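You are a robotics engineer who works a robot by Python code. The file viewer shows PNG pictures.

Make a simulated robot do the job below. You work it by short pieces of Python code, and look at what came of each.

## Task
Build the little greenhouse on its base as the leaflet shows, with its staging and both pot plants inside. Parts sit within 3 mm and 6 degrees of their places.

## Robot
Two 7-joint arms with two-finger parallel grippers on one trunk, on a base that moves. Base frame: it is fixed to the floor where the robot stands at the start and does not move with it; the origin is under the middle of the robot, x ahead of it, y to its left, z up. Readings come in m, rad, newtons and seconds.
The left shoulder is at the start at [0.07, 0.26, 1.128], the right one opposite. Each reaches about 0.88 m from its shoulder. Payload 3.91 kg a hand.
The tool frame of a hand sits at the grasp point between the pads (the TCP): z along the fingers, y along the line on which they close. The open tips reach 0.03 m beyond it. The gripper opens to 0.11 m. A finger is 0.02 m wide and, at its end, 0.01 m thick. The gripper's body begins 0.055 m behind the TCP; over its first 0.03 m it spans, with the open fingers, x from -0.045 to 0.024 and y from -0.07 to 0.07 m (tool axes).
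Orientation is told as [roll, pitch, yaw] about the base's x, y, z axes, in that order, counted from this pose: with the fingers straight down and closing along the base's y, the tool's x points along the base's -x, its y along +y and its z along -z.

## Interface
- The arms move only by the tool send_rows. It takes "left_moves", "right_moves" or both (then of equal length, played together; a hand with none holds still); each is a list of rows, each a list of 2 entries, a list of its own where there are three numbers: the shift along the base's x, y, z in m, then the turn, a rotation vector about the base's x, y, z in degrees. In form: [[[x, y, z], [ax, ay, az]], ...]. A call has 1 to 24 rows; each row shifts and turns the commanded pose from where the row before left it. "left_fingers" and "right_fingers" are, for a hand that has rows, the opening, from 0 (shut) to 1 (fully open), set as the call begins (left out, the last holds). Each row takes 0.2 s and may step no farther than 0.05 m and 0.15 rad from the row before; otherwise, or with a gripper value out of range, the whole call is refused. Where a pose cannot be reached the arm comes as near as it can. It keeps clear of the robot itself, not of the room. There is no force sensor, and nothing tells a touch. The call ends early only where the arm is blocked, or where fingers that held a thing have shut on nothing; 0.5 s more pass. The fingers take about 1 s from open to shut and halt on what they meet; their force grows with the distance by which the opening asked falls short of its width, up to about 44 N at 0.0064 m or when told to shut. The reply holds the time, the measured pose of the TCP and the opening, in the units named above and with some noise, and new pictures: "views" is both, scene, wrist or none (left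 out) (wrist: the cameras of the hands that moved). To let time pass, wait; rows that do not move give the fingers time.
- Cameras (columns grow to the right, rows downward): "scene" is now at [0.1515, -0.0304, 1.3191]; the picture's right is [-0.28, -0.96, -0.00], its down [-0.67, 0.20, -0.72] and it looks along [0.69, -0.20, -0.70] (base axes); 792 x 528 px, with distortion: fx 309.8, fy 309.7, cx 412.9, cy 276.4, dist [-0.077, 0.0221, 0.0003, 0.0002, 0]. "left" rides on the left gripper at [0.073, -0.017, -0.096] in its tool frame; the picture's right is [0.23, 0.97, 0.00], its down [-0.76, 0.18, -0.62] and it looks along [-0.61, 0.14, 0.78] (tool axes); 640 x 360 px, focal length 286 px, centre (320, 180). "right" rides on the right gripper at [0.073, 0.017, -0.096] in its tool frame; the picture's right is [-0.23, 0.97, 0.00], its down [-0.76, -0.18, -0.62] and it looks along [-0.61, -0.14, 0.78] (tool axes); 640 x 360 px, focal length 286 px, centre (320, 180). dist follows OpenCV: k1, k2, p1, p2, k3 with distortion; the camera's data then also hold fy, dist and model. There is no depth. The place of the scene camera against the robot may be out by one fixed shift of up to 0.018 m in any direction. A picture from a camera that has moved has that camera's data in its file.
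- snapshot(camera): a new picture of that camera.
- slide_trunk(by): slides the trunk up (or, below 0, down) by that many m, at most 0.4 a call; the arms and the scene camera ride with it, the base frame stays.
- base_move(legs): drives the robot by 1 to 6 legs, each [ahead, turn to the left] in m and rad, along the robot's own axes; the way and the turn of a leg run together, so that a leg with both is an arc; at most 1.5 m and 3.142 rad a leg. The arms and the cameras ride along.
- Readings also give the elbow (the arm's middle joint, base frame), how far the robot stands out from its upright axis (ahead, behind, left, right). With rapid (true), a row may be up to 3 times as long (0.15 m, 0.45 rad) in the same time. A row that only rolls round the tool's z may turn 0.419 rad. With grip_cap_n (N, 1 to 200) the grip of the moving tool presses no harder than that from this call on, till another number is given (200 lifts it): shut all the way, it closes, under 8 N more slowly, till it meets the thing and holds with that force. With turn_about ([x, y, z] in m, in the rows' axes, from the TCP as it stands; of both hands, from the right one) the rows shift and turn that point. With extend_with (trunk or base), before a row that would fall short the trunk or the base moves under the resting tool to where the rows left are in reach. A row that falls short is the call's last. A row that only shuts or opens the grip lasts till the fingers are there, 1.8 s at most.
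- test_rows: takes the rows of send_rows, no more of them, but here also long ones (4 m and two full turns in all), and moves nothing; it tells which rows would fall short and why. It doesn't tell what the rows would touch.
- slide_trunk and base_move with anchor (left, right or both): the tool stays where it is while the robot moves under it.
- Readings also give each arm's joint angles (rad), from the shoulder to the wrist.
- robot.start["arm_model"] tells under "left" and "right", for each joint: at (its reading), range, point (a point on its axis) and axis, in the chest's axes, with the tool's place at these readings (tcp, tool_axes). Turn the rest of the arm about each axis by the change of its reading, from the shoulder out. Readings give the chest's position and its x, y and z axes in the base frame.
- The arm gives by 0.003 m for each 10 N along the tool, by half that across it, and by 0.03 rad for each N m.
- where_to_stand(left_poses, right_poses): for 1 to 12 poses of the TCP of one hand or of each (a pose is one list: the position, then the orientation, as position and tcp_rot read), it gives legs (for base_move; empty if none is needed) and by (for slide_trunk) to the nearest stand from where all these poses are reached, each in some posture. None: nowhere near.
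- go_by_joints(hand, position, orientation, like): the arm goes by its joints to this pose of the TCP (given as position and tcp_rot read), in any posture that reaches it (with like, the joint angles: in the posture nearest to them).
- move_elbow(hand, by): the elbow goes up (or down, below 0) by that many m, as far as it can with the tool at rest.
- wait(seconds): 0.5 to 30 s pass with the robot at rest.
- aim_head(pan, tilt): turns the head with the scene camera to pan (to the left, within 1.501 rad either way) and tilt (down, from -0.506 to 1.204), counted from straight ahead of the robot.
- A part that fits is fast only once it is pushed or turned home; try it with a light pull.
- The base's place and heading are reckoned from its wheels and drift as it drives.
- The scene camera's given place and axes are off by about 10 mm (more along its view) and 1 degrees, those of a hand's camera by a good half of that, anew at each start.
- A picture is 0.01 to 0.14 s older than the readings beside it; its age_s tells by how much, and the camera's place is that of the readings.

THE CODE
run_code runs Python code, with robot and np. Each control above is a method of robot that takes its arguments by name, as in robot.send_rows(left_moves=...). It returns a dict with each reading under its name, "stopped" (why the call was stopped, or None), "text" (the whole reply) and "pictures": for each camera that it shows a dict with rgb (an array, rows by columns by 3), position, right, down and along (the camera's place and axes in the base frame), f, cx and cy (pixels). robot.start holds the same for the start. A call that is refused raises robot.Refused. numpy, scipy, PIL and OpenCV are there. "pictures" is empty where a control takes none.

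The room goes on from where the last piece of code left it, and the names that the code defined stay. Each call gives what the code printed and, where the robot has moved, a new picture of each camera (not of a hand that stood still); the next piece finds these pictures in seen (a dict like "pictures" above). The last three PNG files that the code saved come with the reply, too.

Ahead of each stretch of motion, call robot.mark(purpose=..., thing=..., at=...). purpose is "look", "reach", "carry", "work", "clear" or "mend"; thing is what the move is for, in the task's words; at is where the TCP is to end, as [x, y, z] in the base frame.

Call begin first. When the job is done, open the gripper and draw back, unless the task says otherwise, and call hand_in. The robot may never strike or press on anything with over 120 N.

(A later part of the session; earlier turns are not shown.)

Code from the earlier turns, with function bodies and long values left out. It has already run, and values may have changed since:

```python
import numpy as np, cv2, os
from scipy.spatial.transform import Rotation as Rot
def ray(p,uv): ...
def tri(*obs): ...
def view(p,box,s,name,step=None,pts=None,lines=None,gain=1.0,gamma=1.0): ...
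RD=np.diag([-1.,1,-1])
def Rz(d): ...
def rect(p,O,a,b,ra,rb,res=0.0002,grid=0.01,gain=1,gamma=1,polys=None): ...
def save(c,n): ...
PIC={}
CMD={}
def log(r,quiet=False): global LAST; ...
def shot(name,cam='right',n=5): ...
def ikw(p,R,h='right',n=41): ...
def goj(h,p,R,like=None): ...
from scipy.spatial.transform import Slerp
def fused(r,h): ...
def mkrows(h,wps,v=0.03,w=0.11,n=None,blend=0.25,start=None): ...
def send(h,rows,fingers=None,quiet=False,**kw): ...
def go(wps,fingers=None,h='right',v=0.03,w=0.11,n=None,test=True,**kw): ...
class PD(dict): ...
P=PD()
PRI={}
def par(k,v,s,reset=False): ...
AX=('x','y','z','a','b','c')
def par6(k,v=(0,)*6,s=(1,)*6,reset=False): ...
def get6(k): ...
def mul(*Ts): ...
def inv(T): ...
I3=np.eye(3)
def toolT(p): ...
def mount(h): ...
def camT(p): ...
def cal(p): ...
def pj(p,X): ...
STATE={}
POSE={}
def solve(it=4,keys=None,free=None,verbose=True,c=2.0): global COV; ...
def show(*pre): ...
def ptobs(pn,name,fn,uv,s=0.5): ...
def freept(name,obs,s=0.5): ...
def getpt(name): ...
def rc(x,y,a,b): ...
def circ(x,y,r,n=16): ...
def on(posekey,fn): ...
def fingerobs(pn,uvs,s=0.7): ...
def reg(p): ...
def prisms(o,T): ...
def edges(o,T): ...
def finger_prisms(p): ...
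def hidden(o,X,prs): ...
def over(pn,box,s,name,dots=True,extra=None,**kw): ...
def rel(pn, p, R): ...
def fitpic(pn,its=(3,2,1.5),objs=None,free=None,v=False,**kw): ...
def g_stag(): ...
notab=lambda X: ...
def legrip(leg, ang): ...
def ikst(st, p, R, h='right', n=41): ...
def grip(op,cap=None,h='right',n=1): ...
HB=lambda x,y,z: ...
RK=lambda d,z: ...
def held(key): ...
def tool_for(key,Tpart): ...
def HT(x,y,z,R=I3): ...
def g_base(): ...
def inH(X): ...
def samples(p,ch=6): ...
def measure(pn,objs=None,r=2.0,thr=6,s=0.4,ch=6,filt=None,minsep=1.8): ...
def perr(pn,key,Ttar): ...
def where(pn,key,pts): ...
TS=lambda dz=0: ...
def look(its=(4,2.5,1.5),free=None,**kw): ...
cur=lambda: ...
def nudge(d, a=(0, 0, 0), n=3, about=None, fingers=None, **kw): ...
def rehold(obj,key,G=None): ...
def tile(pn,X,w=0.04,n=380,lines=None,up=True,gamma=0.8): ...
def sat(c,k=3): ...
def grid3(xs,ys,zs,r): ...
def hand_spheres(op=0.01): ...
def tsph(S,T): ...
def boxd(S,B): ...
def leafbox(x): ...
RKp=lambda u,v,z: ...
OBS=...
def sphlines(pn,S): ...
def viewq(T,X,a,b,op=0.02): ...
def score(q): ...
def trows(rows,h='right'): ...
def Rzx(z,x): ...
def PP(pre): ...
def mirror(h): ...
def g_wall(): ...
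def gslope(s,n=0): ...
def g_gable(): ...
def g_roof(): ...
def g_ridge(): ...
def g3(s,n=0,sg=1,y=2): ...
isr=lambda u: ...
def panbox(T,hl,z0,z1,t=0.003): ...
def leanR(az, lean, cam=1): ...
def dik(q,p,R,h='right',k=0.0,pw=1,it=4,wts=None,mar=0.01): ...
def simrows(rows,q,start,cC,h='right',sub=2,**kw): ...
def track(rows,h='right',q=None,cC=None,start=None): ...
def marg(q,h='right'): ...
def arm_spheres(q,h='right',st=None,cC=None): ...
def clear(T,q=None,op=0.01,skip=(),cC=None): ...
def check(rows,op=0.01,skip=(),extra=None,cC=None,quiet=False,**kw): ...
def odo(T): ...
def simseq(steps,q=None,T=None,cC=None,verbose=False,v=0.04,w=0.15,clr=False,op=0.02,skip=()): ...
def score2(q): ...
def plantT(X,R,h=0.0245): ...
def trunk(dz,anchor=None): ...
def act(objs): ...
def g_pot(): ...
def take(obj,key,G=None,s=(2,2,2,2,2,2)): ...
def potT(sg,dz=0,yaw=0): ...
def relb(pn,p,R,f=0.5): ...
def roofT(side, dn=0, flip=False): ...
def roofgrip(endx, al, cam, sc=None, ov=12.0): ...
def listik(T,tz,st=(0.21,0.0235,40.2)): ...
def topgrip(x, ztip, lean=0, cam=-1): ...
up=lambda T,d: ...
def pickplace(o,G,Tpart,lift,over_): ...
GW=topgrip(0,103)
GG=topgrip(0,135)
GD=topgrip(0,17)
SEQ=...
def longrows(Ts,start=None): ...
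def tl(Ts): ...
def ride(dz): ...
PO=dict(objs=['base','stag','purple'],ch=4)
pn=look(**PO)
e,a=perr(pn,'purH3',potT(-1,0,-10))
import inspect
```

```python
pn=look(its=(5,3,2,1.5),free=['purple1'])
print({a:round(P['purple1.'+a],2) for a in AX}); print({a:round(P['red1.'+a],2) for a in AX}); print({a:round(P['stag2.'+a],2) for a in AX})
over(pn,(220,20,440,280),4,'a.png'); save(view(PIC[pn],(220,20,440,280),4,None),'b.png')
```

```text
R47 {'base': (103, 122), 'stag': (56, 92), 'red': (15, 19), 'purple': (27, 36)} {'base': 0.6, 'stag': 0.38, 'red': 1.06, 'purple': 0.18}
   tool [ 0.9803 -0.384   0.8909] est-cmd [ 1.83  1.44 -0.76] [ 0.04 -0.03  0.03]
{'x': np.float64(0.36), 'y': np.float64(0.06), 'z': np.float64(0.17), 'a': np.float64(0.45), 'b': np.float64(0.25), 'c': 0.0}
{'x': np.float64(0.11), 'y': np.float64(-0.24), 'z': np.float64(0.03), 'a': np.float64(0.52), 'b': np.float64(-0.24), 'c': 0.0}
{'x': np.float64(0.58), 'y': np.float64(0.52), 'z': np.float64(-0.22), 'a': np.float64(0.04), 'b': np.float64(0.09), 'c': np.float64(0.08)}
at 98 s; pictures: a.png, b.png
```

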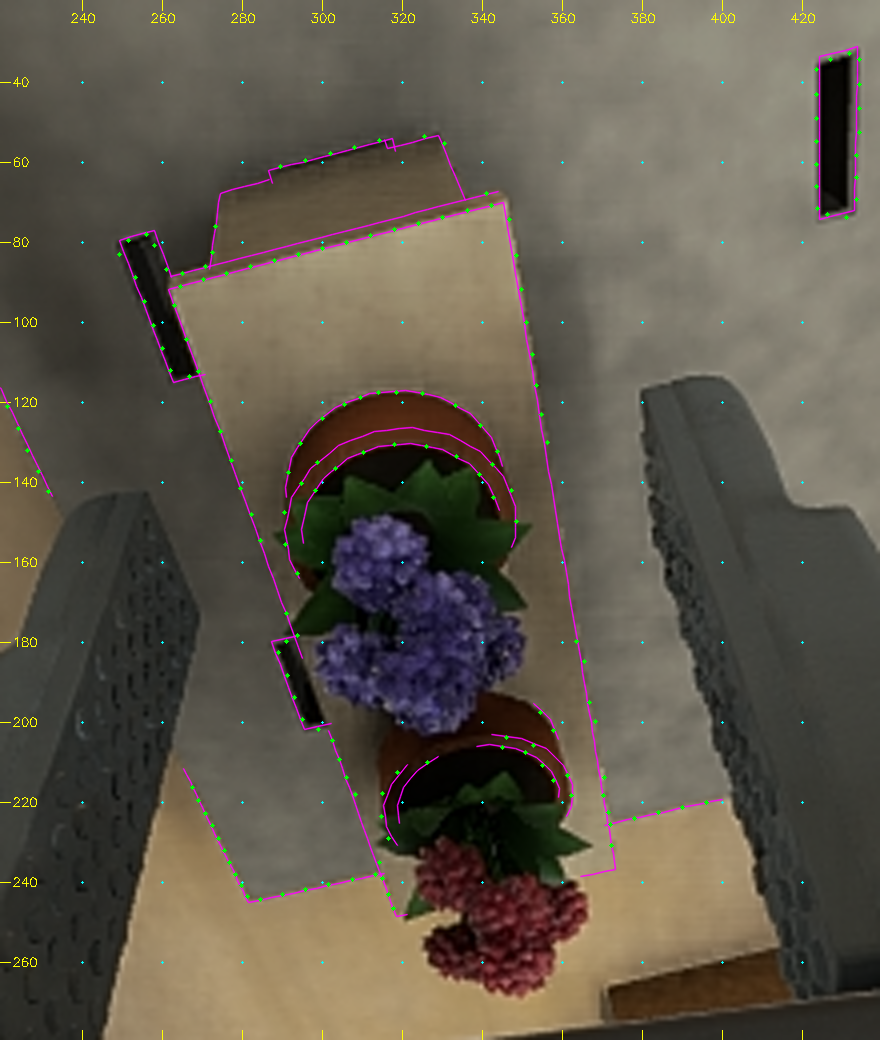

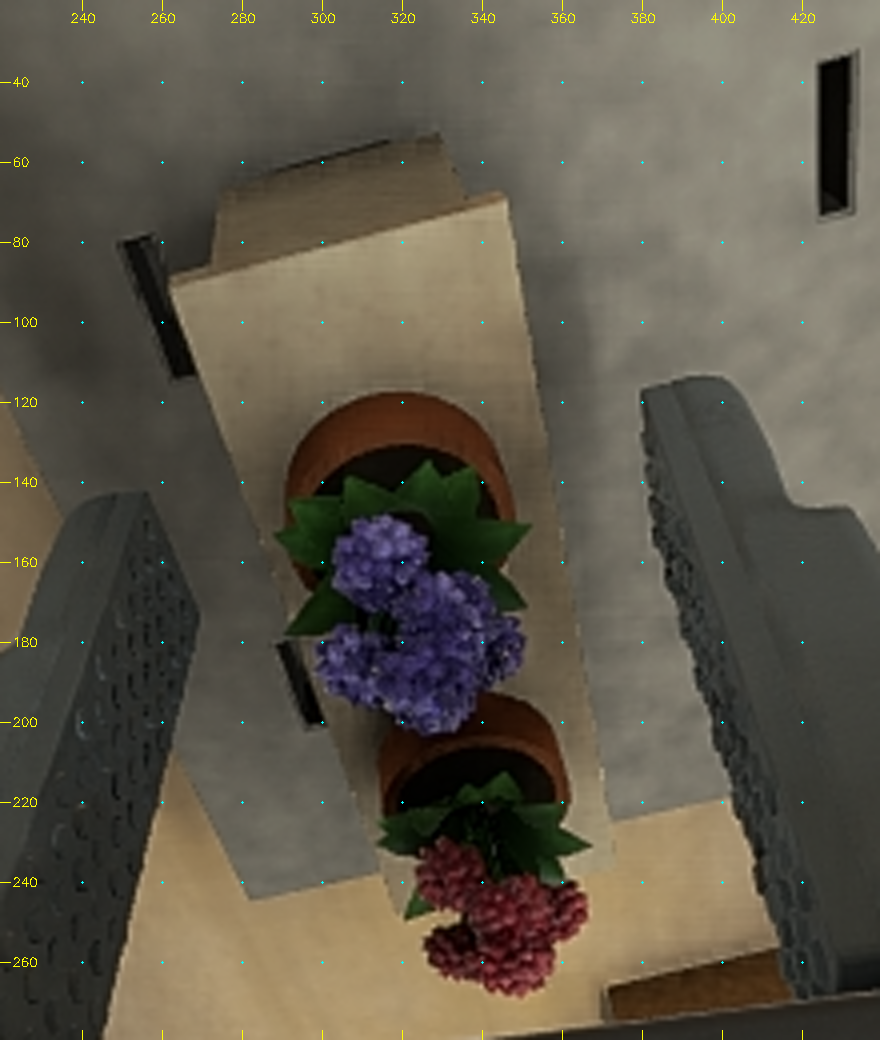

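```python
c=POSE['purple1'](None)[0]; OBS['purple']=(OBS['red'][0]+(c-POSE['red1'](None)[0]),I3,OBS['red'][2])
print(list(PIC.keys()))
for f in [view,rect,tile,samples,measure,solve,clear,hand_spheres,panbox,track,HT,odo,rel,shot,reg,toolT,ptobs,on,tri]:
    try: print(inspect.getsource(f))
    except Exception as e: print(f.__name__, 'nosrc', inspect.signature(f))
print(GW,GG,GD); print(SEQ)
print({k:round(v,2) for k,v in P.items() if k[:2] in ('W.','G.','O.','D.')})
import os; print(sorted(os.listdir('.')), os.getcwd())
```

```text
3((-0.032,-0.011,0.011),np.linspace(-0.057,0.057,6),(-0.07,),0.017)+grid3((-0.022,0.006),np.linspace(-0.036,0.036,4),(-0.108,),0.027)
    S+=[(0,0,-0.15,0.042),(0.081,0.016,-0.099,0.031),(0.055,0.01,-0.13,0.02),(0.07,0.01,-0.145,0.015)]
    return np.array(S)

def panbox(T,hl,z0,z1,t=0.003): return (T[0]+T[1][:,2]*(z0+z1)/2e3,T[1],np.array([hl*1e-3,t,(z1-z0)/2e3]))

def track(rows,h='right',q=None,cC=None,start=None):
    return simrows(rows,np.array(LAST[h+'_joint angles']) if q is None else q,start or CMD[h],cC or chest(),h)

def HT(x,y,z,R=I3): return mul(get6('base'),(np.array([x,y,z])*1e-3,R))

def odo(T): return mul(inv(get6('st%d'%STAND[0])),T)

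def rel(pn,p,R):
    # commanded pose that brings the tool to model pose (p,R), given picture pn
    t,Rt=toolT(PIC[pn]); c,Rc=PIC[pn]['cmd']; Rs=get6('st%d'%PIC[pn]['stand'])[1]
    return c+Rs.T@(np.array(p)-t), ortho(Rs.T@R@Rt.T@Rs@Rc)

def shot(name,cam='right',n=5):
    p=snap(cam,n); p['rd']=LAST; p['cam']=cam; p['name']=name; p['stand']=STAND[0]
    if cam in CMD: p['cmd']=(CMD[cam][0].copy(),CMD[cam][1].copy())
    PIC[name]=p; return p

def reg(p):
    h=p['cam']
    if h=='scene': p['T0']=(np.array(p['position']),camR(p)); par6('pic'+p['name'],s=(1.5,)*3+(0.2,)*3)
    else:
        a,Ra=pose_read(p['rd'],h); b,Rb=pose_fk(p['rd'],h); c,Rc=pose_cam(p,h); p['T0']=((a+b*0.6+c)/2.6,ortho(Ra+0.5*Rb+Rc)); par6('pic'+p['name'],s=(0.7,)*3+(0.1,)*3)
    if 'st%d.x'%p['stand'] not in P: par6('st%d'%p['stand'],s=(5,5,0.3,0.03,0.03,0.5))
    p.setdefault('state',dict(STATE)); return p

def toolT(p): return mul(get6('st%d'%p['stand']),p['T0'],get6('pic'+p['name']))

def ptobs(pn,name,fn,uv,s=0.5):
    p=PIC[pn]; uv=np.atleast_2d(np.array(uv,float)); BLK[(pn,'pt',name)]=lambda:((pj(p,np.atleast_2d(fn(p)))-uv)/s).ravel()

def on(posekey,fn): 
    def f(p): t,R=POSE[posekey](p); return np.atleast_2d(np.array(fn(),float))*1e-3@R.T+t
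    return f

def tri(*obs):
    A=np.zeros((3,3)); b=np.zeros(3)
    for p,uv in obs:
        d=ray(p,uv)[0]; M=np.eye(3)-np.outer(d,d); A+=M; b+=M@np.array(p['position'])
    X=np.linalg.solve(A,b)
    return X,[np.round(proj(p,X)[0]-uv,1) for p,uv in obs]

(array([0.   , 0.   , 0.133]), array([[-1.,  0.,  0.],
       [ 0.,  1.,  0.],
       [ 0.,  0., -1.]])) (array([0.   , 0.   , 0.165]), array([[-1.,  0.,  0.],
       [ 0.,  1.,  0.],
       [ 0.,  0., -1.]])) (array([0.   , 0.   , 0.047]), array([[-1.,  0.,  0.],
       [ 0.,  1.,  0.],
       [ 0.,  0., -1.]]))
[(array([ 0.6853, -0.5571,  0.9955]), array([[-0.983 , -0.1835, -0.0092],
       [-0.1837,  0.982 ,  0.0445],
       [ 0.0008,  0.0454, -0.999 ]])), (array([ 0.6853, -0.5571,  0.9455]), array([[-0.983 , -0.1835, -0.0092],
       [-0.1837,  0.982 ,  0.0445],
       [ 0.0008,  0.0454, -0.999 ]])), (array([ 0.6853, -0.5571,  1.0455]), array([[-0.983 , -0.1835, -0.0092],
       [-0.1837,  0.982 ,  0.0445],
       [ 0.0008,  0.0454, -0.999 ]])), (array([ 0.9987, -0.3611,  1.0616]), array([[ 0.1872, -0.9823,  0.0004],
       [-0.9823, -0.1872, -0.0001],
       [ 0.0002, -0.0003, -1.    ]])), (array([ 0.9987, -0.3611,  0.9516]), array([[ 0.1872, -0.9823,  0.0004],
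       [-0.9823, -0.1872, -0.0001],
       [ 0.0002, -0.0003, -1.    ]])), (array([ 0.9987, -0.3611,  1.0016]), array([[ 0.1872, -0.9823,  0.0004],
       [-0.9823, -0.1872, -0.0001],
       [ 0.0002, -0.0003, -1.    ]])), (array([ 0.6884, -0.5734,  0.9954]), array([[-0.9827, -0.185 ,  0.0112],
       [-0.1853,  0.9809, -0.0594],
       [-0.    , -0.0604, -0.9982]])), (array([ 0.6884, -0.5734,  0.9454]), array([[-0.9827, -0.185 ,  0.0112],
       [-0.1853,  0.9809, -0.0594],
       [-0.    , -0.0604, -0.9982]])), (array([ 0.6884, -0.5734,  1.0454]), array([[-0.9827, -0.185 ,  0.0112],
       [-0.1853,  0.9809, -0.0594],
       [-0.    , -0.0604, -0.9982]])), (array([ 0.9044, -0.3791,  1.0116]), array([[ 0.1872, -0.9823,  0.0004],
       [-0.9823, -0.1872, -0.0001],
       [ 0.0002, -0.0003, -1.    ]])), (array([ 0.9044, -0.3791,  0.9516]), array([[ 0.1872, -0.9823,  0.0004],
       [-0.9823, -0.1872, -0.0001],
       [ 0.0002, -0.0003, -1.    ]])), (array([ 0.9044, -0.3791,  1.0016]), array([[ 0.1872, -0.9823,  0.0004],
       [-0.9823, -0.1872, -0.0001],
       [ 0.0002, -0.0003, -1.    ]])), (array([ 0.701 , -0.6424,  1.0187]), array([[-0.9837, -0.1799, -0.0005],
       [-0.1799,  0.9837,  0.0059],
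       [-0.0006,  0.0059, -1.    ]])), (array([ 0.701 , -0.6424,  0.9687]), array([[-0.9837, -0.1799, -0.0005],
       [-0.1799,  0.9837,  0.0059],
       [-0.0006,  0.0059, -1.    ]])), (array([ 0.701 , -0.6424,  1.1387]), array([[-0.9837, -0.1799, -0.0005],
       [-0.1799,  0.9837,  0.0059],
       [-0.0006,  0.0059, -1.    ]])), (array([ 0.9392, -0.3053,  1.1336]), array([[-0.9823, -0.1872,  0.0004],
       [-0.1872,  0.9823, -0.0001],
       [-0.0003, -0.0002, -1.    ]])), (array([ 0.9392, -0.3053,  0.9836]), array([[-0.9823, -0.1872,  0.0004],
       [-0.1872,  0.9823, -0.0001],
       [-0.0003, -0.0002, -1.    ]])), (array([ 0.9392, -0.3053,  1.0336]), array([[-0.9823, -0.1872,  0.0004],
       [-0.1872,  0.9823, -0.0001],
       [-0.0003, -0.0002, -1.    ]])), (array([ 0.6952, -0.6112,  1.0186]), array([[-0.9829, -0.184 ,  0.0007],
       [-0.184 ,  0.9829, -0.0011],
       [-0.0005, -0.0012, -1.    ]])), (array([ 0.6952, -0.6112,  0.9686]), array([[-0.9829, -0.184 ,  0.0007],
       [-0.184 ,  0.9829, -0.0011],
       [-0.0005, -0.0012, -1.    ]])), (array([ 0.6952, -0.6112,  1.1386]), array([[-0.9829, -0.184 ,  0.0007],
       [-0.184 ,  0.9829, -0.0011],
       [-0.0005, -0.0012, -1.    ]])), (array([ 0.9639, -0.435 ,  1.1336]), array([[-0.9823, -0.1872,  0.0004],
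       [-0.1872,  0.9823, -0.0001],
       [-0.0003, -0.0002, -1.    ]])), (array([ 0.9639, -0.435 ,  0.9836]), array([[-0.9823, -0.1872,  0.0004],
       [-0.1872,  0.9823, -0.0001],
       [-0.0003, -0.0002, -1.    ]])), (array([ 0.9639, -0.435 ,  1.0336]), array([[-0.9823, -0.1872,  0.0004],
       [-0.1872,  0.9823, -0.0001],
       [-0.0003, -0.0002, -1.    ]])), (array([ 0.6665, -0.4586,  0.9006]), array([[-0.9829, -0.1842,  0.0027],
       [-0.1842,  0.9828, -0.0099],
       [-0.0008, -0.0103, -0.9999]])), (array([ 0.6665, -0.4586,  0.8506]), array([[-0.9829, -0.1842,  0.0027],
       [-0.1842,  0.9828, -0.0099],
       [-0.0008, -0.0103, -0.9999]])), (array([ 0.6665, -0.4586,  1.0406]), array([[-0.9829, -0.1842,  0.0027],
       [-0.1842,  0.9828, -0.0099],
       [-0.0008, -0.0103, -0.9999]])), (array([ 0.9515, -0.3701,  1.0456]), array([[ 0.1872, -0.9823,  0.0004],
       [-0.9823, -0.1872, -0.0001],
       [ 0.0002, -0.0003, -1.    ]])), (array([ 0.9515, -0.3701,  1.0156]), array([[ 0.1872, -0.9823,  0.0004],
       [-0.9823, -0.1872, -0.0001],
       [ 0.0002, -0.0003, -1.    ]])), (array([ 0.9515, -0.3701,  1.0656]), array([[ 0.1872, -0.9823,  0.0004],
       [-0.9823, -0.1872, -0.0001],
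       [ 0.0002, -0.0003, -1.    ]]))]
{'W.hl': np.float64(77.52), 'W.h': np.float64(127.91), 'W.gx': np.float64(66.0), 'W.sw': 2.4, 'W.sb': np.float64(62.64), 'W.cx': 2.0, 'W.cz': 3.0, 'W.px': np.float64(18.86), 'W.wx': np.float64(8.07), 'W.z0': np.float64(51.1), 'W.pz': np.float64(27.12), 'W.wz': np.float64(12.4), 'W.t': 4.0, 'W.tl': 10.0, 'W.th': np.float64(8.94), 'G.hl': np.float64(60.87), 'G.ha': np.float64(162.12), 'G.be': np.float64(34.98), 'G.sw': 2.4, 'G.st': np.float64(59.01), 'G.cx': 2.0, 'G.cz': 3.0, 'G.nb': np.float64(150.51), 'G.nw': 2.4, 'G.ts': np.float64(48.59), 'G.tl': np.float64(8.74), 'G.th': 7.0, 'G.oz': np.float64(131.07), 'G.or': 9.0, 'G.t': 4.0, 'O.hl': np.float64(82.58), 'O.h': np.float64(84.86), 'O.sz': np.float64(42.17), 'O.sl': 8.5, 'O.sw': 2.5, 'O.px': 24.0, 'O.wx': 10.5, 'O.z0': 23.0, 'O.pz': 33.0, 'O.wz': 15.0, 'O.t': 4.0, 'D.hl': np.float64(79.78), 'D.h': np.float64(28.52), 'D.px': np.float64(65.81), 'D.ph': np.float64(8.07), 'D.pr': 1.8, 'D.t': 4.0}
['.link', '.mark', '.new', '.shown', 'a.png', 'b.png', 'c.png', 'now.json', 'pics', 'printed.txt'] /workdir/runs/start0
at 98 s; pictures: none, as the robot has not moved
```

```python
ks=list(PIC.keys()); print([(k,PIC[k]['stand']) for k in ks])
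ims=[]
for k in ks:
    im=cv2.resize(np.ascontiguousarray(PIC[k]['rgb']).astype(np.uint8),(240,135),interpolation=cv2.INTER_AREA); cv2.putText(im,k,(3,14),0,0.5,(255,255,0),1); ims.append(im)
while len(ims)%8: ims.append(np.zeros_like(ims[0]))
save(np.vstack([np.hstack(ims[i:i+8]) for i in range(0,len(ims),8)]),'a.png')
```

```text
[('R0', 0), ('L0', 0), ('C0', 0), ('R1', 0), ('C1', 0), ('L1', 0), ('R2', 1), ('C2', 1), ('L2', 1), ('R3', 1), ('C3', 1), ('R4', 1), ('C4', 1), ('R5', 1), ('C5', 1), ('R6', 1), ('R7', 2), ('C7', 2), ('R8', 2), ('R9', 2), ('R10', 2), ('R11', 2), ('R12', 3), ('C12', 3), ('R13', 3), ('R14', 3), ('R15', 3), ('R16', 3), ('R17', 3), ('R18', 3), ('R19', 3), ('R20', 3), ('R21', 3), ('R22', 3), ('R23', 3), ('R24', 3), ('R25', 3), ('R26', 3), ('R27', 3), ('R28', 3), ('R29', 3), ('R30', 3), ('R31', 3), ('R32', 3), ('R33', 3), ('R34', 3), ('R35', 3), ('R36', 3), ('R37', 3), ('R38', 3), ('R39', 3), ('R40', 3), ('R41', 3), ('R42', 3), ('R43', 3), ('R44', 3), ('R45', 3), ('R46', 3), ('R47', 3)]
at 98 s; pictures: a.png
```

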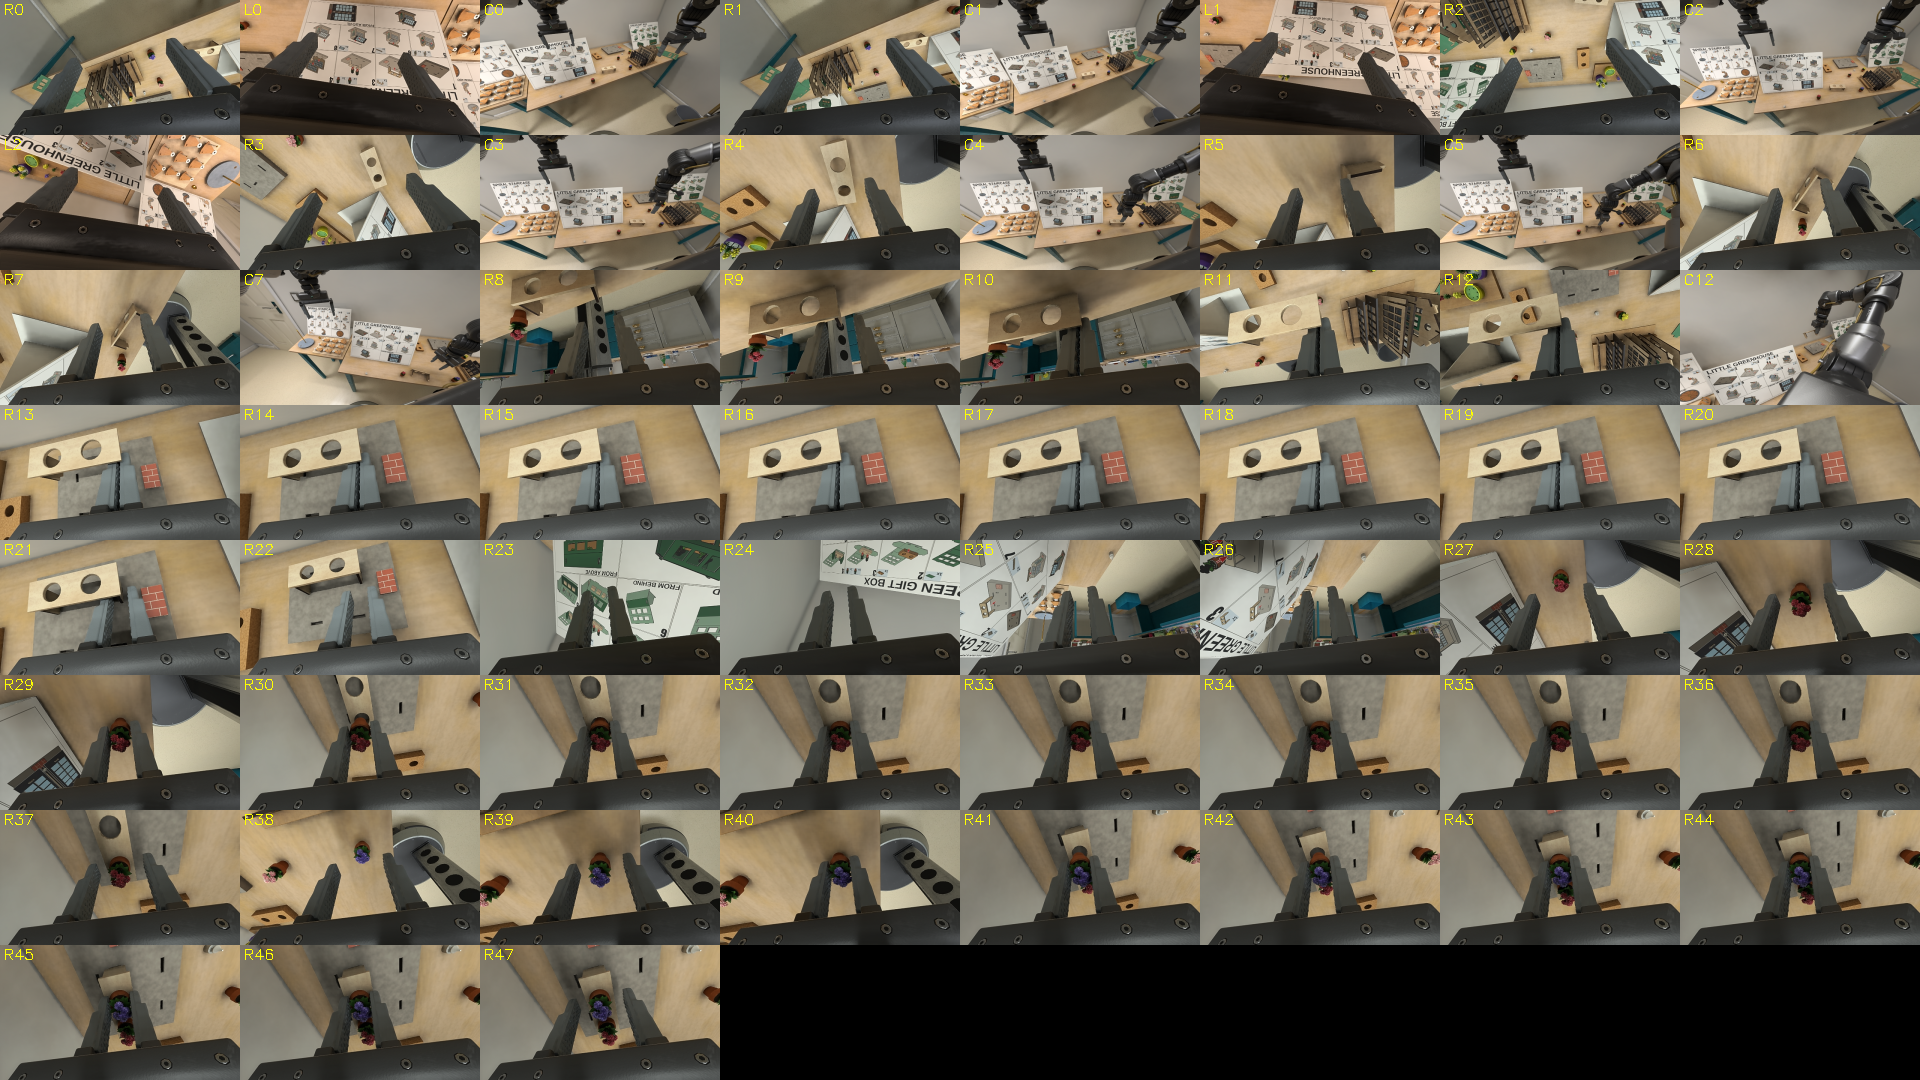

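```python
over('R11',(380,30,640,270),4.5,'a.png',gamma=0.6)
im=np.ascontiguousarray(PIC['L1']['rgb'][::-1,::-1]).astype(np.uint8); save(cv2.resize(im[130:360,140:520],None,fx=4,fy=4,interpolation=cv2.INTER_CUBIC),'b.png')
im=np.ascontiguousarray(PIC['L0']['rgb'][::-1,::-1]).astype(np.uint8); save(cv2.resize(im[100:360,60:520],None,fx=3.5,fy=3.5,interpolation=cv2.INTER_CUBIC),'c.png')
```

```text
at 98 s; pictures: a.png, b.png, c.png
```

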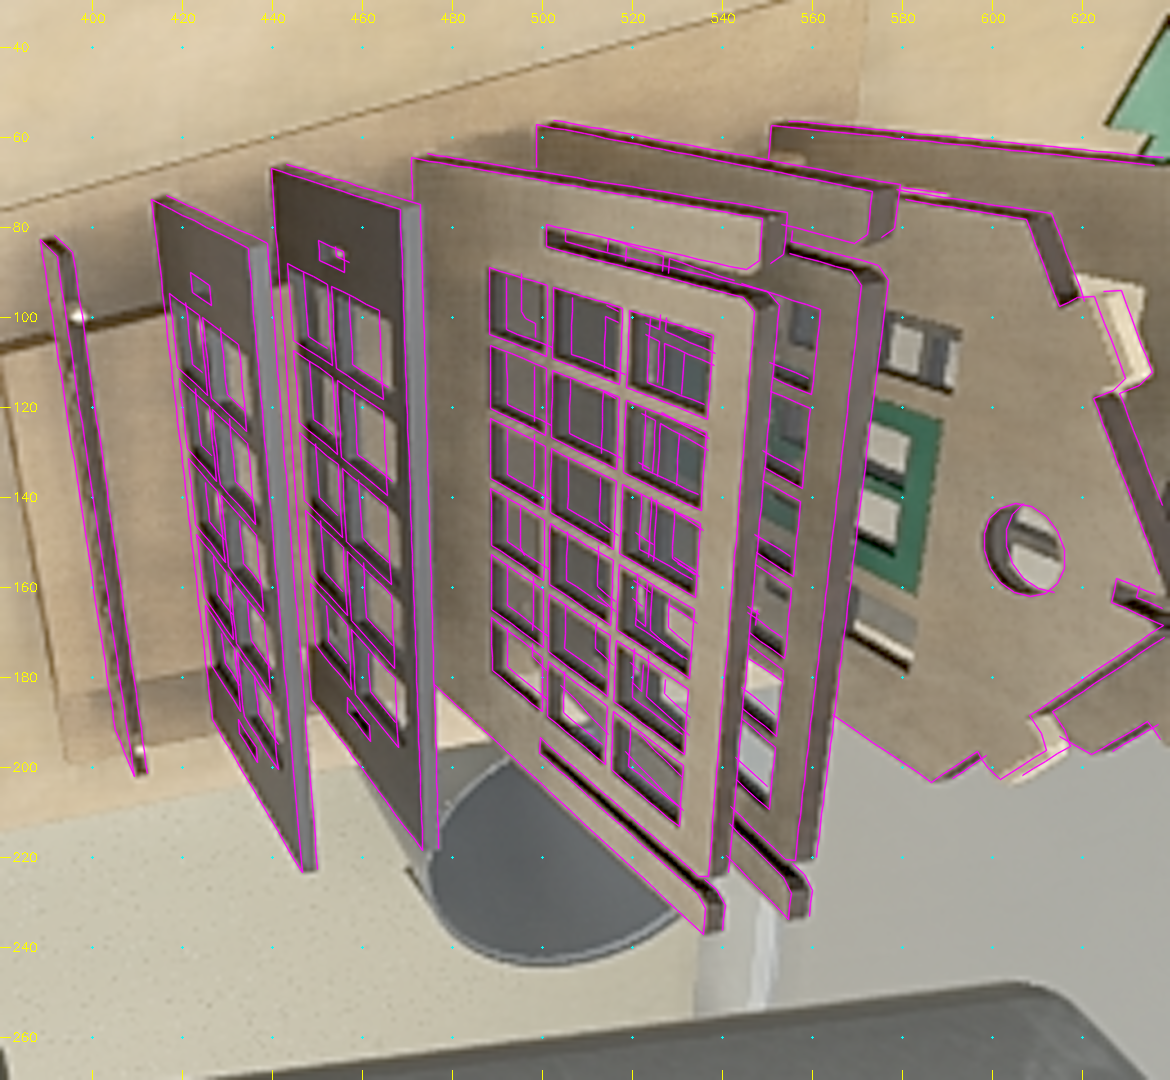

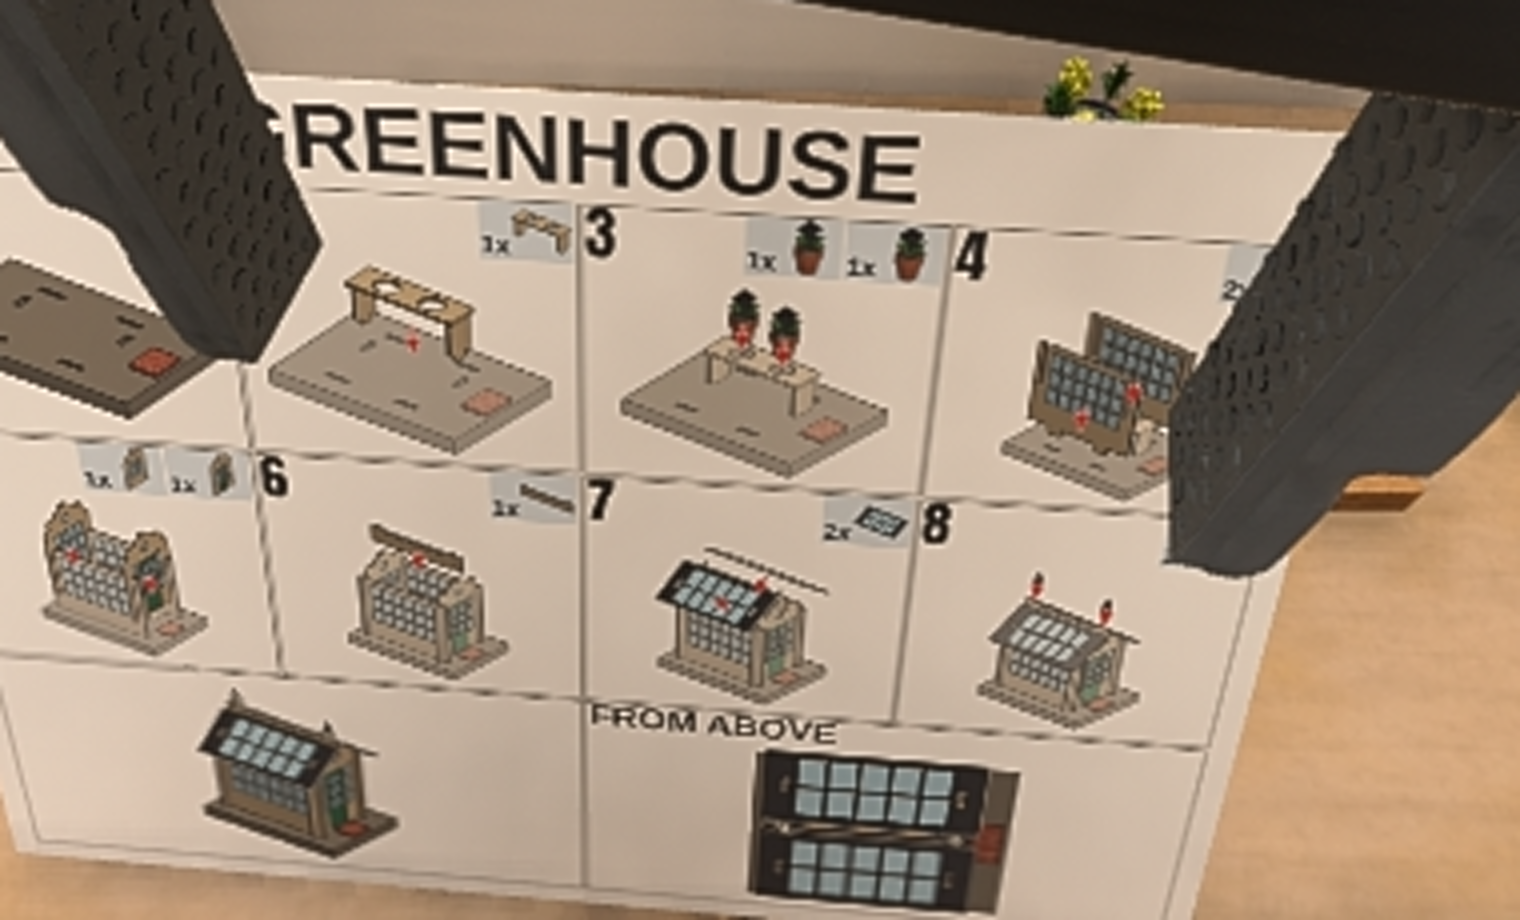

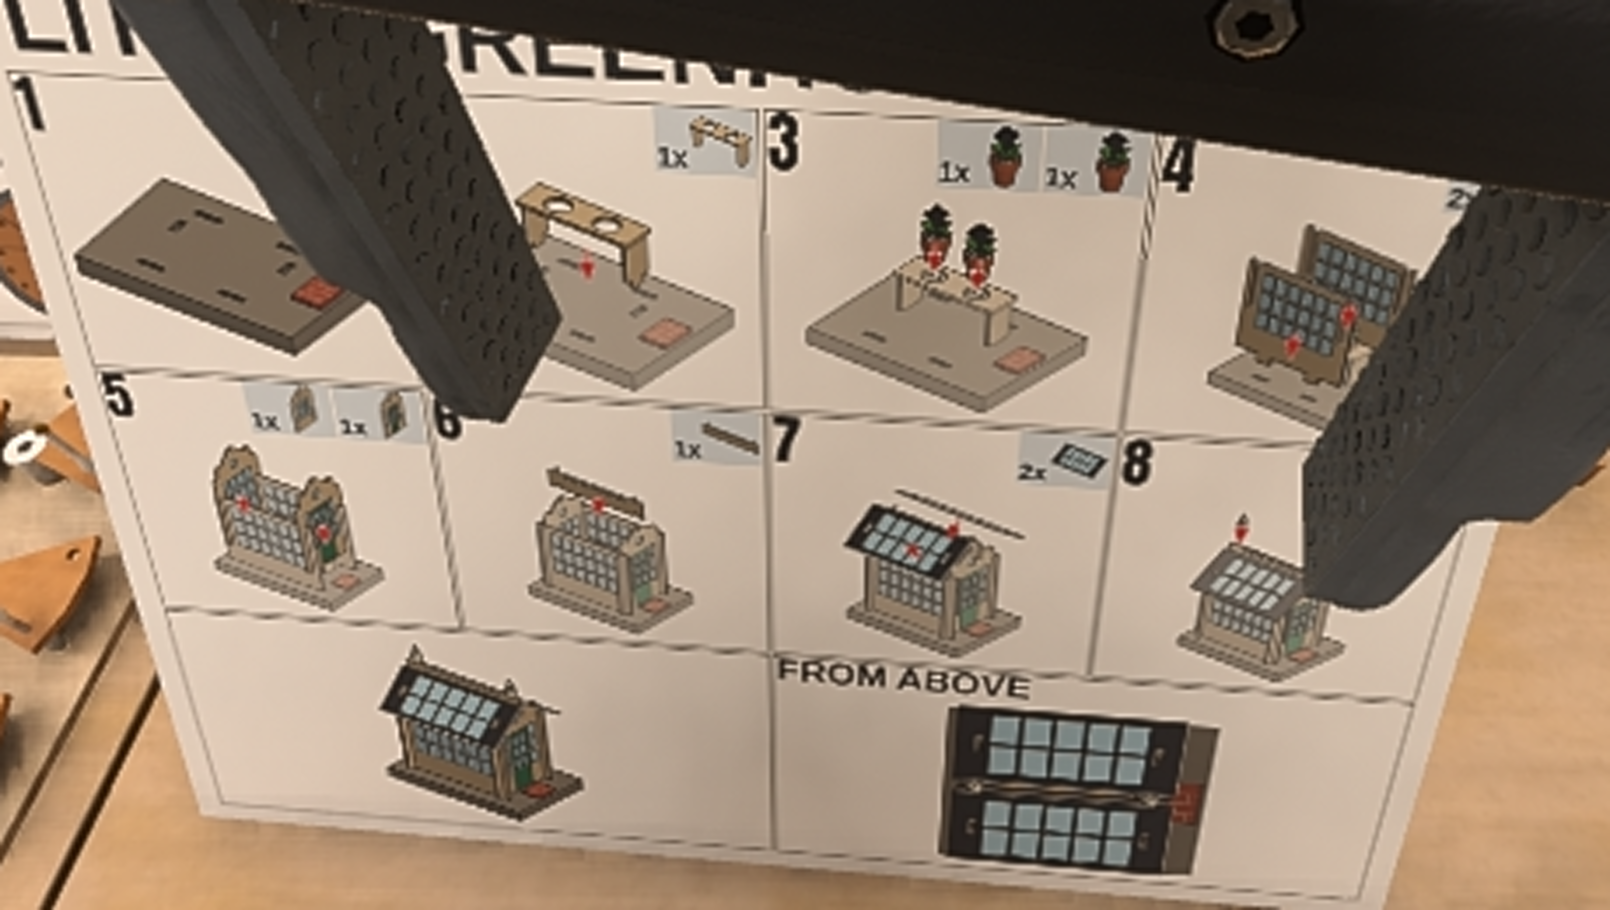

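```python
print(sorted(set(k.split('.')[0] for k in P if not k.startswith('pic'))))
save(view(PIC['R23'],(230,100,450,320),5,None,gamma=0.5),'a.png'); save(view(PIC['R22'],(220,170,420,320),6,None,gamma=0.7),'b.png')
```

```text
['B', 'D', 'F', 'G', 'K', 'O', 'S', 'T', 'W', 'base', 'camleft', 'camright', 'camscene', 'fleft', 'fright', 'fscene', 'gab1R', 'gab2R', 'pt_h1', 'pt_h2', 'pt_h3', 'pt_h4', 'pt_lf', 'pt_rk1', 'pt_rk2', 'pt_rk3', 'purH', 'purH2', 'purH3', 'purple0', 'purple1', 'red0', 'red1', 'redH', 'ridgeR', 'roof1R', 'roof2R', 'st0', 'st1', 'st2', 'st3', 'stag0', 'stag1', 'stag2', 'stagH', 'stagH2', 'stagH3', 'stagH4', 'stagH5', 'wall1R', 'wall2R']
at 98 s; pictures: a.png, b.png
```

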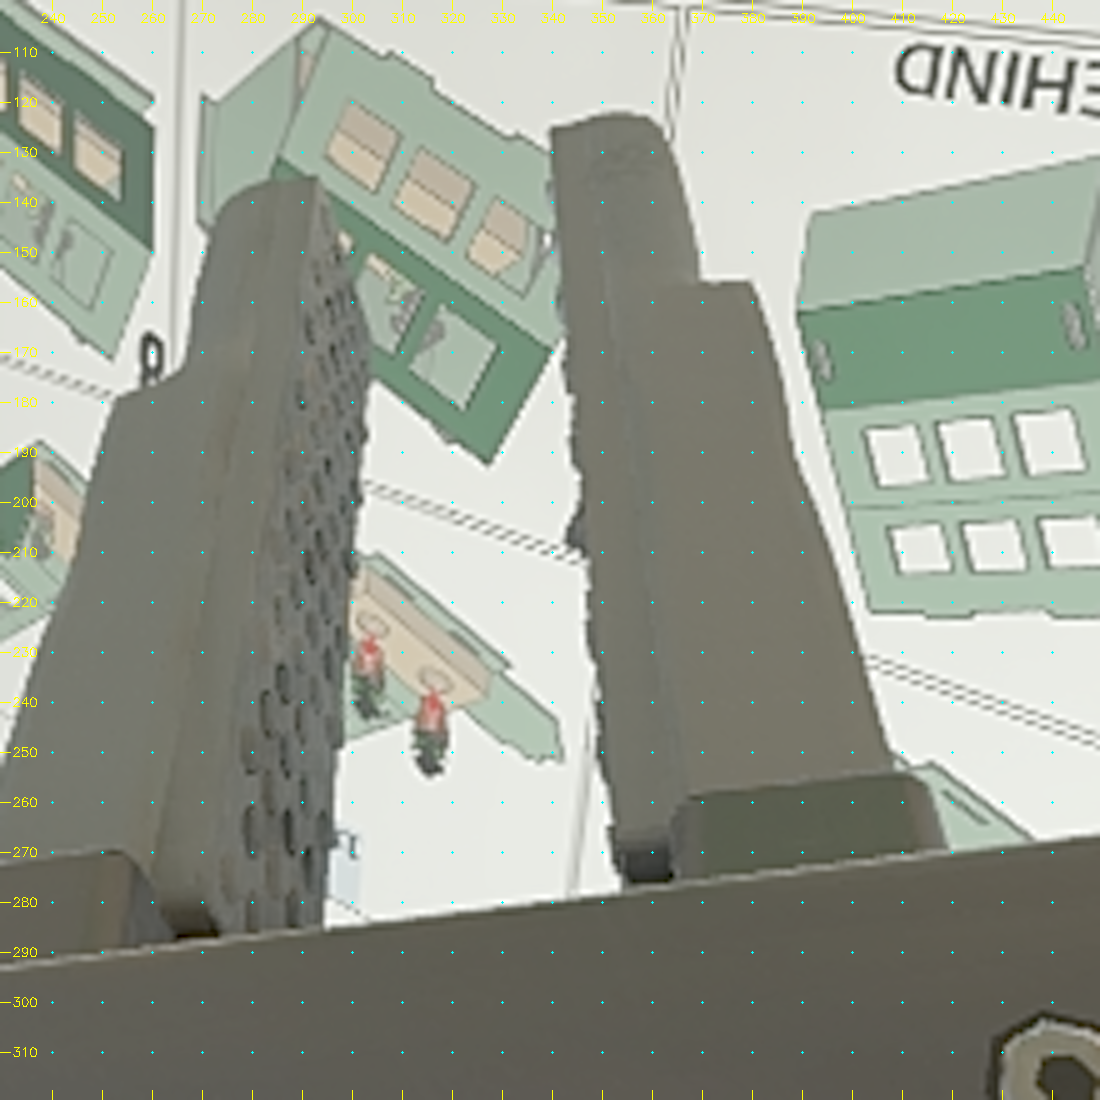

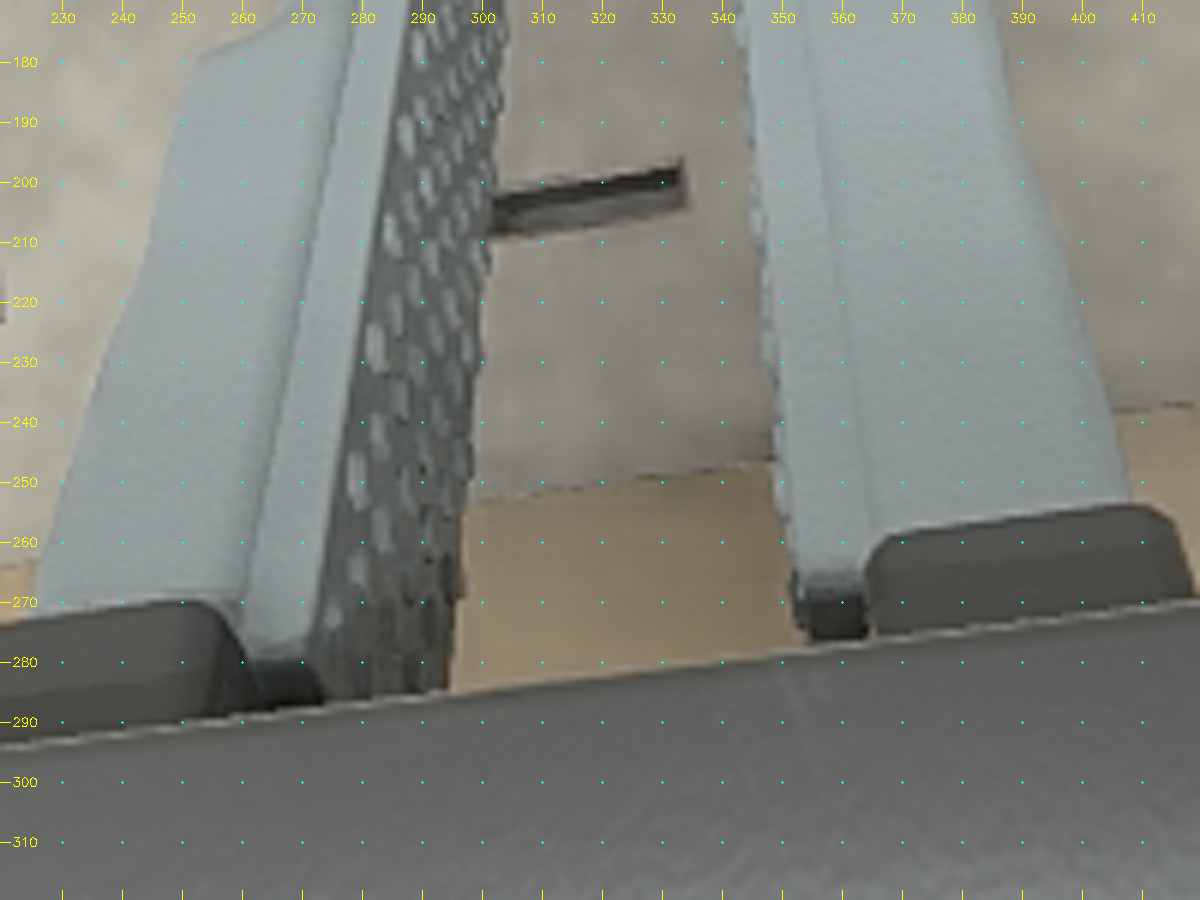

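```python
p=PIC['R23']; T=toolT(p); pc=cal('R23'); op=p['rd']['right_opening']*500
for uv in [(340,125.5),(352,122),(359,123),(363,128),(369.5,156),(380,156),(389,190),(408,250),(352,268),(293,135),(281,137),(273,143),(266.5,174),(252,180),(245,211),(301,158),(303.5,172)]:
    d=ray(pc,uv)[0]@T[1]; o=(np.array(pc['position'])-T[0])@T[1]; X=(o+d*(0.0095-o[0])/d[0])*1e3; print(uv,round(abs(X[1])-op,1),round(X[2],1))
print('cam in tool',o*1e3)
print({k:LAST[k] for k in LAST if k.startswith('left') and k!='pictures'})
for o in ['wall1','wall2']:
    t,R=get6(o+'R'); print(o,[(t+R@np.array([x,0,.128])).round(4) for x in(-.07,0,.07)])
a=get6('wall1R'); b=get6('wall2R'); print([(mul(inv(a),b,(np.array([x,0,z]),I3))[0]*1e3).round(1) for x in(-.07,0,.07) for z in (.128,.11)])
```

```text
(340, 125.5) 1.3 29.2
(352, 122) 6.8 30.3
(359, 123) 9.7 28.1
(363, 128) 10.9 23.0
(369.5, 156) 10.9 1.7
(380, 156) 14.5 0.5
(389, 190) 14.3 -18.4
(408, 250) 14.8 -41.3
(352, 268) 0.6 -44.4
(293, 135) 0.9 29.1
(281, 137) 6.6 29.5
(273, 143) 9.9 25.4
(266.5, 174) 9.3 2.1
(252, 180) 14.8 -0.1
(245, 211) 13.9 -17.2
(301, 158) -4.1 8.8
(303.5, 172) -5.7 -0.9
cam in tool [ 70.4744  16.45   -86.0553]
{'left_position': [0.6469, 0.4564, 1.3669], 'left_tcp_rot': [0.002, 0.001, 0.707], 'left_opening': 0.11, 'left_joint angles': [2.206, -0.283, -2.424, 0.737, -1.435, 1.15, 2.381], 'left_elbow': [0.4038, 0.3673, 1.5749]}
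wall1 [array([ 0.6187, -0.5677,  0.9397]), array([ 0.6875, -0.5548,  0.9396]), array([ 0.7563, -0.5419,  0.9395])]
wall2 [array([ 0.622 , -0.5847,  0.9395]), array([ 0.6908, -0.5716,  0.9394]), array([ 0.7596, -0.5586,  0.9394])]
[array([-69.9, -17.2, 128.6]), array([-69.9, -19.1, 110.7]), array([  0.1, -17.1, 128.7]), array([  0.1, -19. , 110.8]), array([ 70.1, -17. , 128.7]), array([ 70.1, -18.9, 110.8])]
at 98 s; pictures: none, as the robot has not moved
```

```python
def upright(o):
    t,R=get6(o+'R'); return (t,Rz(np.degrees(np.arctan2(R[1,0],R[0,0]))))
TW1=mul(upright('wall1'),(np.array([0,-0.0003,0.133]),RD))
pn=cur(); t0,R0_=toolT(PIC[pn])
def slerp(Ra,Rb,f): return Slerp([0,1],Rot.from_matrix([Ra,Rb]))(f).as_matrix()
w1=rel(pn,t0+[0,0,0.05],R0_); w2=rel(pn,t0+[-0.06,-0.03,0.10],slerp(R0_,TW1[1],0.15)); w3=rel(pn,TW1[0]+[0.09,0.05,0.07],slerp(R0_,TW1[1],0.7)); w4=rel(pn,TW1[0]+[0,0,0.055],TW1[1])
r1,e1=mkrows('right',[w1],v=0.014); r2,e2=mkrows('right',[w2,w3,w4],v=0.035,w=0.13,start=e1)
rows=r1[:-1]+[[ (np.array(r1[-1][0])+r2[0][0]).tolist(), r2[0][1]]]+r2[1:]
print(len(rows)); check(rows,0.056); print(trows(rows))
s=simseq([w1,w2,w3,w4,('anchor',-0.13)]+SEQ[1:12],verbose=True)
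```

```text
18
rows 18 {'wall': (33, 0), 'base': (44, 0), 'stag': (11, 0), 'wall1': (37, 15), 'wall2': (31, 17), 'gab1': (19, 17), 'gab2': (48, 17), 'red': (28, 0), 'purple': (11, 0)} ok True marg 0.07 end q [ 1.83  2.31 -1.91  1.42 -1.39 -0.14  1.22]
True
   [ 0.976 -0.388  0.943] tz 1.38 True marg 0.14 [ 1.23  1.13 -2.43  0.53 -0.71  0.83  0.34] Bo elbow [ 0.77 -0.28  1.3 ] 
   [ 0.916 -0.418  0.993] tz 1.38 True marg 0.17 [ 1.61  1.47 -2.3   0.96 -1.06  0.39  0.33] Bo elbow [ 0.72 -0.37  1.36] 
   [ 0.772 -0.503  1.016] tz 1.38 True marg 0.11 [ 1.77  2.04 -1.98  1.36 -1.35 -0.02  0.95] Do elbow [ 0.55 -0.49  1.34] 
   [ 0.682 -0.553  1.001] tz 1.38 True marg 0.11 [ 1.78  2.3  -1.93  1.43 -1.35 -0.11  1.24] Do elbow [ 0.46 -0.5   1.32] 
   [ 0.682 -0.553  1.001] tz 1.25 True marg 0.01 [ 1.4   2.31 -1.56  1.58 -1.46  0.11  1.37] Ao elbow [ 0.45 -0.51  1.29] 
   [ 0.685 -0.557  0.945] tz 1.25 True marg 0.06 [ 1.5   2.27 -1.74  1.48 -1.36  0.11  1.3 ] Ao elbow [ 0.47 -0.51  1.26] 
   [ 0.685 -0.557  1.045] tz 1.25 True marg 0.01 [ 1.23  2.31 -1.45  1.53 -1.46  0.28  1.33] Ao elbow [ 0.46 -0.5   1.33] 
   [ 0.999 -0.361  1.062] tz 1.25 True marg 0.01 [-0.71  2.01  0.04  0.87 -1.21  0.7   0.12] Ao elbow [ 0.75 -0.31  1.35] 
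   [ 0.999 -0.361  0.952] tz 1.25 True marg 0.13 [-1.02  1.92  0.2   0.92 -0.94  0.63  0.29] Ao elbow [ 0.76 -0.31  1.3 ] 
   [ 0.999 -0.361  1.002] tz 1.25 True marg 0.23 [-0.84  1.94  0.13  0.91 -1.08  0.64  0.21] Ao elbow [ 0.76 -0.32  1.32] 
   [ 0.688 -0.573  0.995] tz 1.25 True marg 0.05 [ 0.99  2.29 -1.7   1.62 -0.96  0.28  1.5 ] Ao elbow [ 0.48 -0.49  1.37] 
   [ 0.688 -0.573  0.945] tz 1.25 True marg 0.30 [ 1.09  2.23 -1.85  1.59 -0.89  0.22  1.5 ] Ao elbow [ 0.5  -0.49  1.34] 
   [ 0.688 -0.573  1.045] tz 1.25 True marg 0.22 [ 0.91  2.35 -1.57  1.63 -1.03  0.36  1.49] Ao elbow [ 0.48 -0.48  1.4 ] 
   [ 0.904 -0.379  1.012] tz 1.25 True marg 0.23 [ 0.19  1.88 -0.66  1.43 -1.15  0.36  0.32] Ao elbow [ 0.68 -0.4   1.35] 
   [ 0.904 -0.379  0.952] tz 1.25 True marg 0.33 [ 0.18  1.78 -0.72  1.4  -1.07  0.29  0.32] Ao elbow [ 0.69 -0.41  1.31] 
   [ 0.904 -0.379  1.002] tz 1.25 True marg 0.33 [ 0.2   1.86 -0.68  1.43 -1.14  0.35  0.32] Ao elbow [ 0.68 -0.41  1.34]
at 98 s; pictures: scene
```

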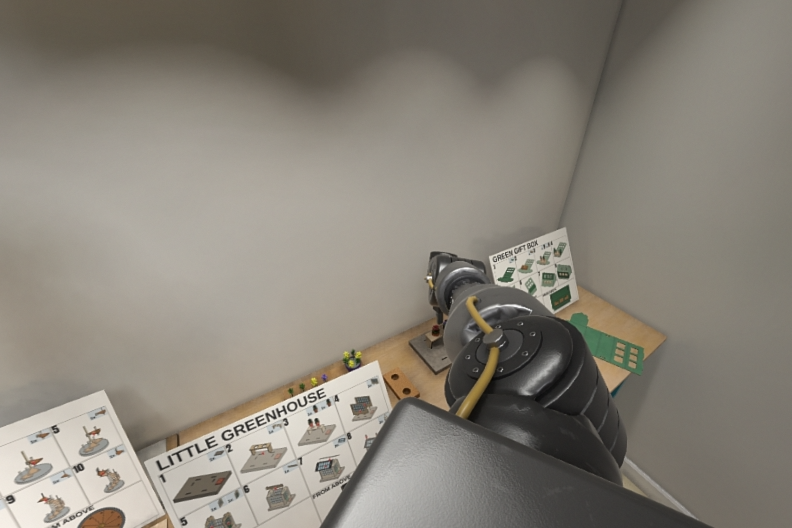

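```python
print([j['range'] for j in robot.start['arm_model']['right']['joints']] if 'joints' in robot.start['arm_model']['right'] else robot.start['arm_model']['right'].keys())
for dz in [0,-0.05,-0.1,-0.13,-0.16,-0.2,-0.24]:
    s=simseq([w1,w2,w3,w4]+([('anchor',dz)] if dz else [])+SEQ[1:]); Q=np.array(s['qs'])
    print(dz,s['ok'],round(s['mg'],2),round(s['L'],1),len(Q),[round(marg(q),2) for q in Q[3:]], 'q4min',Q[5:,3].min().round(2))
```

```text
dict_keys(['at', 'range', 'point', 'axis', 'slides', 'tcp', 'tool_axes'])
0 False 0.01 19.3 22 [np.float64(0.12), np.float64(0.21), np.float64(0.02), np.float64(0.14), np.float64(0.37), np.float64(0.31), np.float64(0.43), np.float64(0.21), np.float64(0.37), np.float64(0.36), np.float64(0.55), np.float64(0.4), np.float64(0.34), np.float64(0.06), np.float64(0.4), np.float64(0.11), np.float64(0.03), np.float64(0.33), np.float64(0.01)] q4min 0.4
-0.05 False 0.01 7.3 8 [np.float64(0.12), np.float64(0.02), np.float64(0.12), np.float64(0.01), np.float64(0.27)] q4min 0.94
-0.1 False 0.01 11.4 11 [np.float64(0.12), np.float64(0.01), np.float64(0.11), np.float64(0.01), np.float64(0.3), np.float64(0.01), np.float64(0.22), np.float64(0.32)] q4min 0.89
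-0.13 True 0.01 28.0 34 [np.float64(0.12), np.float64(0.01), np.float64(0.1), np.float64(0.01), np.float64(0.26), np.float64(0.13), np.float64(0.31), np.float64(0.27), np.float64(0.33), np.float64(0.22), np.float64(0.31), np.float64(0.39), np.float64(0.33), np.float64(0.39), np.float64(0.44), np.float64(0.29), np.float64(0.21), np.float64(0.41), np.float64(0.33), np.float64(0.32), np.float64(0.39), np.float64(0.18), np.float64(0.41), np.float64(0.59), np.float64(0.57), np.float64(0.47), np.float64(0.58), np.float64(0.13), np.float64(0.37), np.float64(0.42), np.float64(0.34)] q4min 0.87
-0.16 True 0.01 27.9 34 [np.float64(0.12), np.float64(0.01), np.float64(0.1), np.float64(0.01), np.float64(0.25), np.float64(0.27), np.float64(0.35), np.float64(0.24), np.float64(0.29), np.float64(0.2), np.float64(0.16), np.float64(0.26), np.float64(0.16), np.float64(0.28), np.float64(0.34), np.float64(0.14), np.float64(0.08), np.float64(0.28), np.float64(0.2), np.float64(0.29), np.float64(0.34), np.float64(0.17), np.float64(0.4), np.float64(0.55), np.float64(0.48), np.float64(0.35), np.float64(0.46), np.float64(0.07), np.float64(0.39), np.float64(0.44), np.float64(0.36)] q4min 0.86
-0.2 True 0.01 27.5 34 [np.float64(0.12), np.float64(0.01), np.float64(0.09), np.float64(0.01), np.float64(0.32), np.float64(0.42), np.float64(0.38), np.float64(0.13), np.float64(0.2), np.float64(0.06), np.float64(0.08), np.float64(0.17), np.float64(0.08), np.float64(0.09), np.float64(0.15), np.float64(0.01), np.float64(0.09), np.float64(0.26), np.float64(0.19), np.float64(0.25), np.float64(0.3), np.float64(0.17), np.float64(0.35), np.float64(0.4), np.float64(0.35), np.float64(0.25), np.float64(0.33), np.float64(0.04), np.float64(0.38), np.float64(0.43), np.float64(0.35)] q4min 0.76
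-0.24 True 0.01 28.0 34 [np.float64(0.12), np.float64(0.01), np.float64(0.08), np.float64(0.01), np.float64(0.32), np.float64(0.49), np.float64(0.42), np.float64(0.09), np.float64(0.15), np.float64(0.02), np.float64(0.18), np.float64(0.25), np.float64(0.19), np.float64(0.04), np.float64(0.1), np.float64(0.04), np.float64(0.09), np.float64(0.23), np.float64(0.18), np.float64(0.22), np.float64(0.27), np.float64(0.11), np.float64(0.31), np.float64(0.22), np.float64(0.18), np.float64(0.19), np.float64(0.25), np.float64(0.05), np.float64(0.37), np.float64(0.4), np.float64(0.34)] q4min 0.63
at 98 s; pictures: none, as the robot has not moved
```

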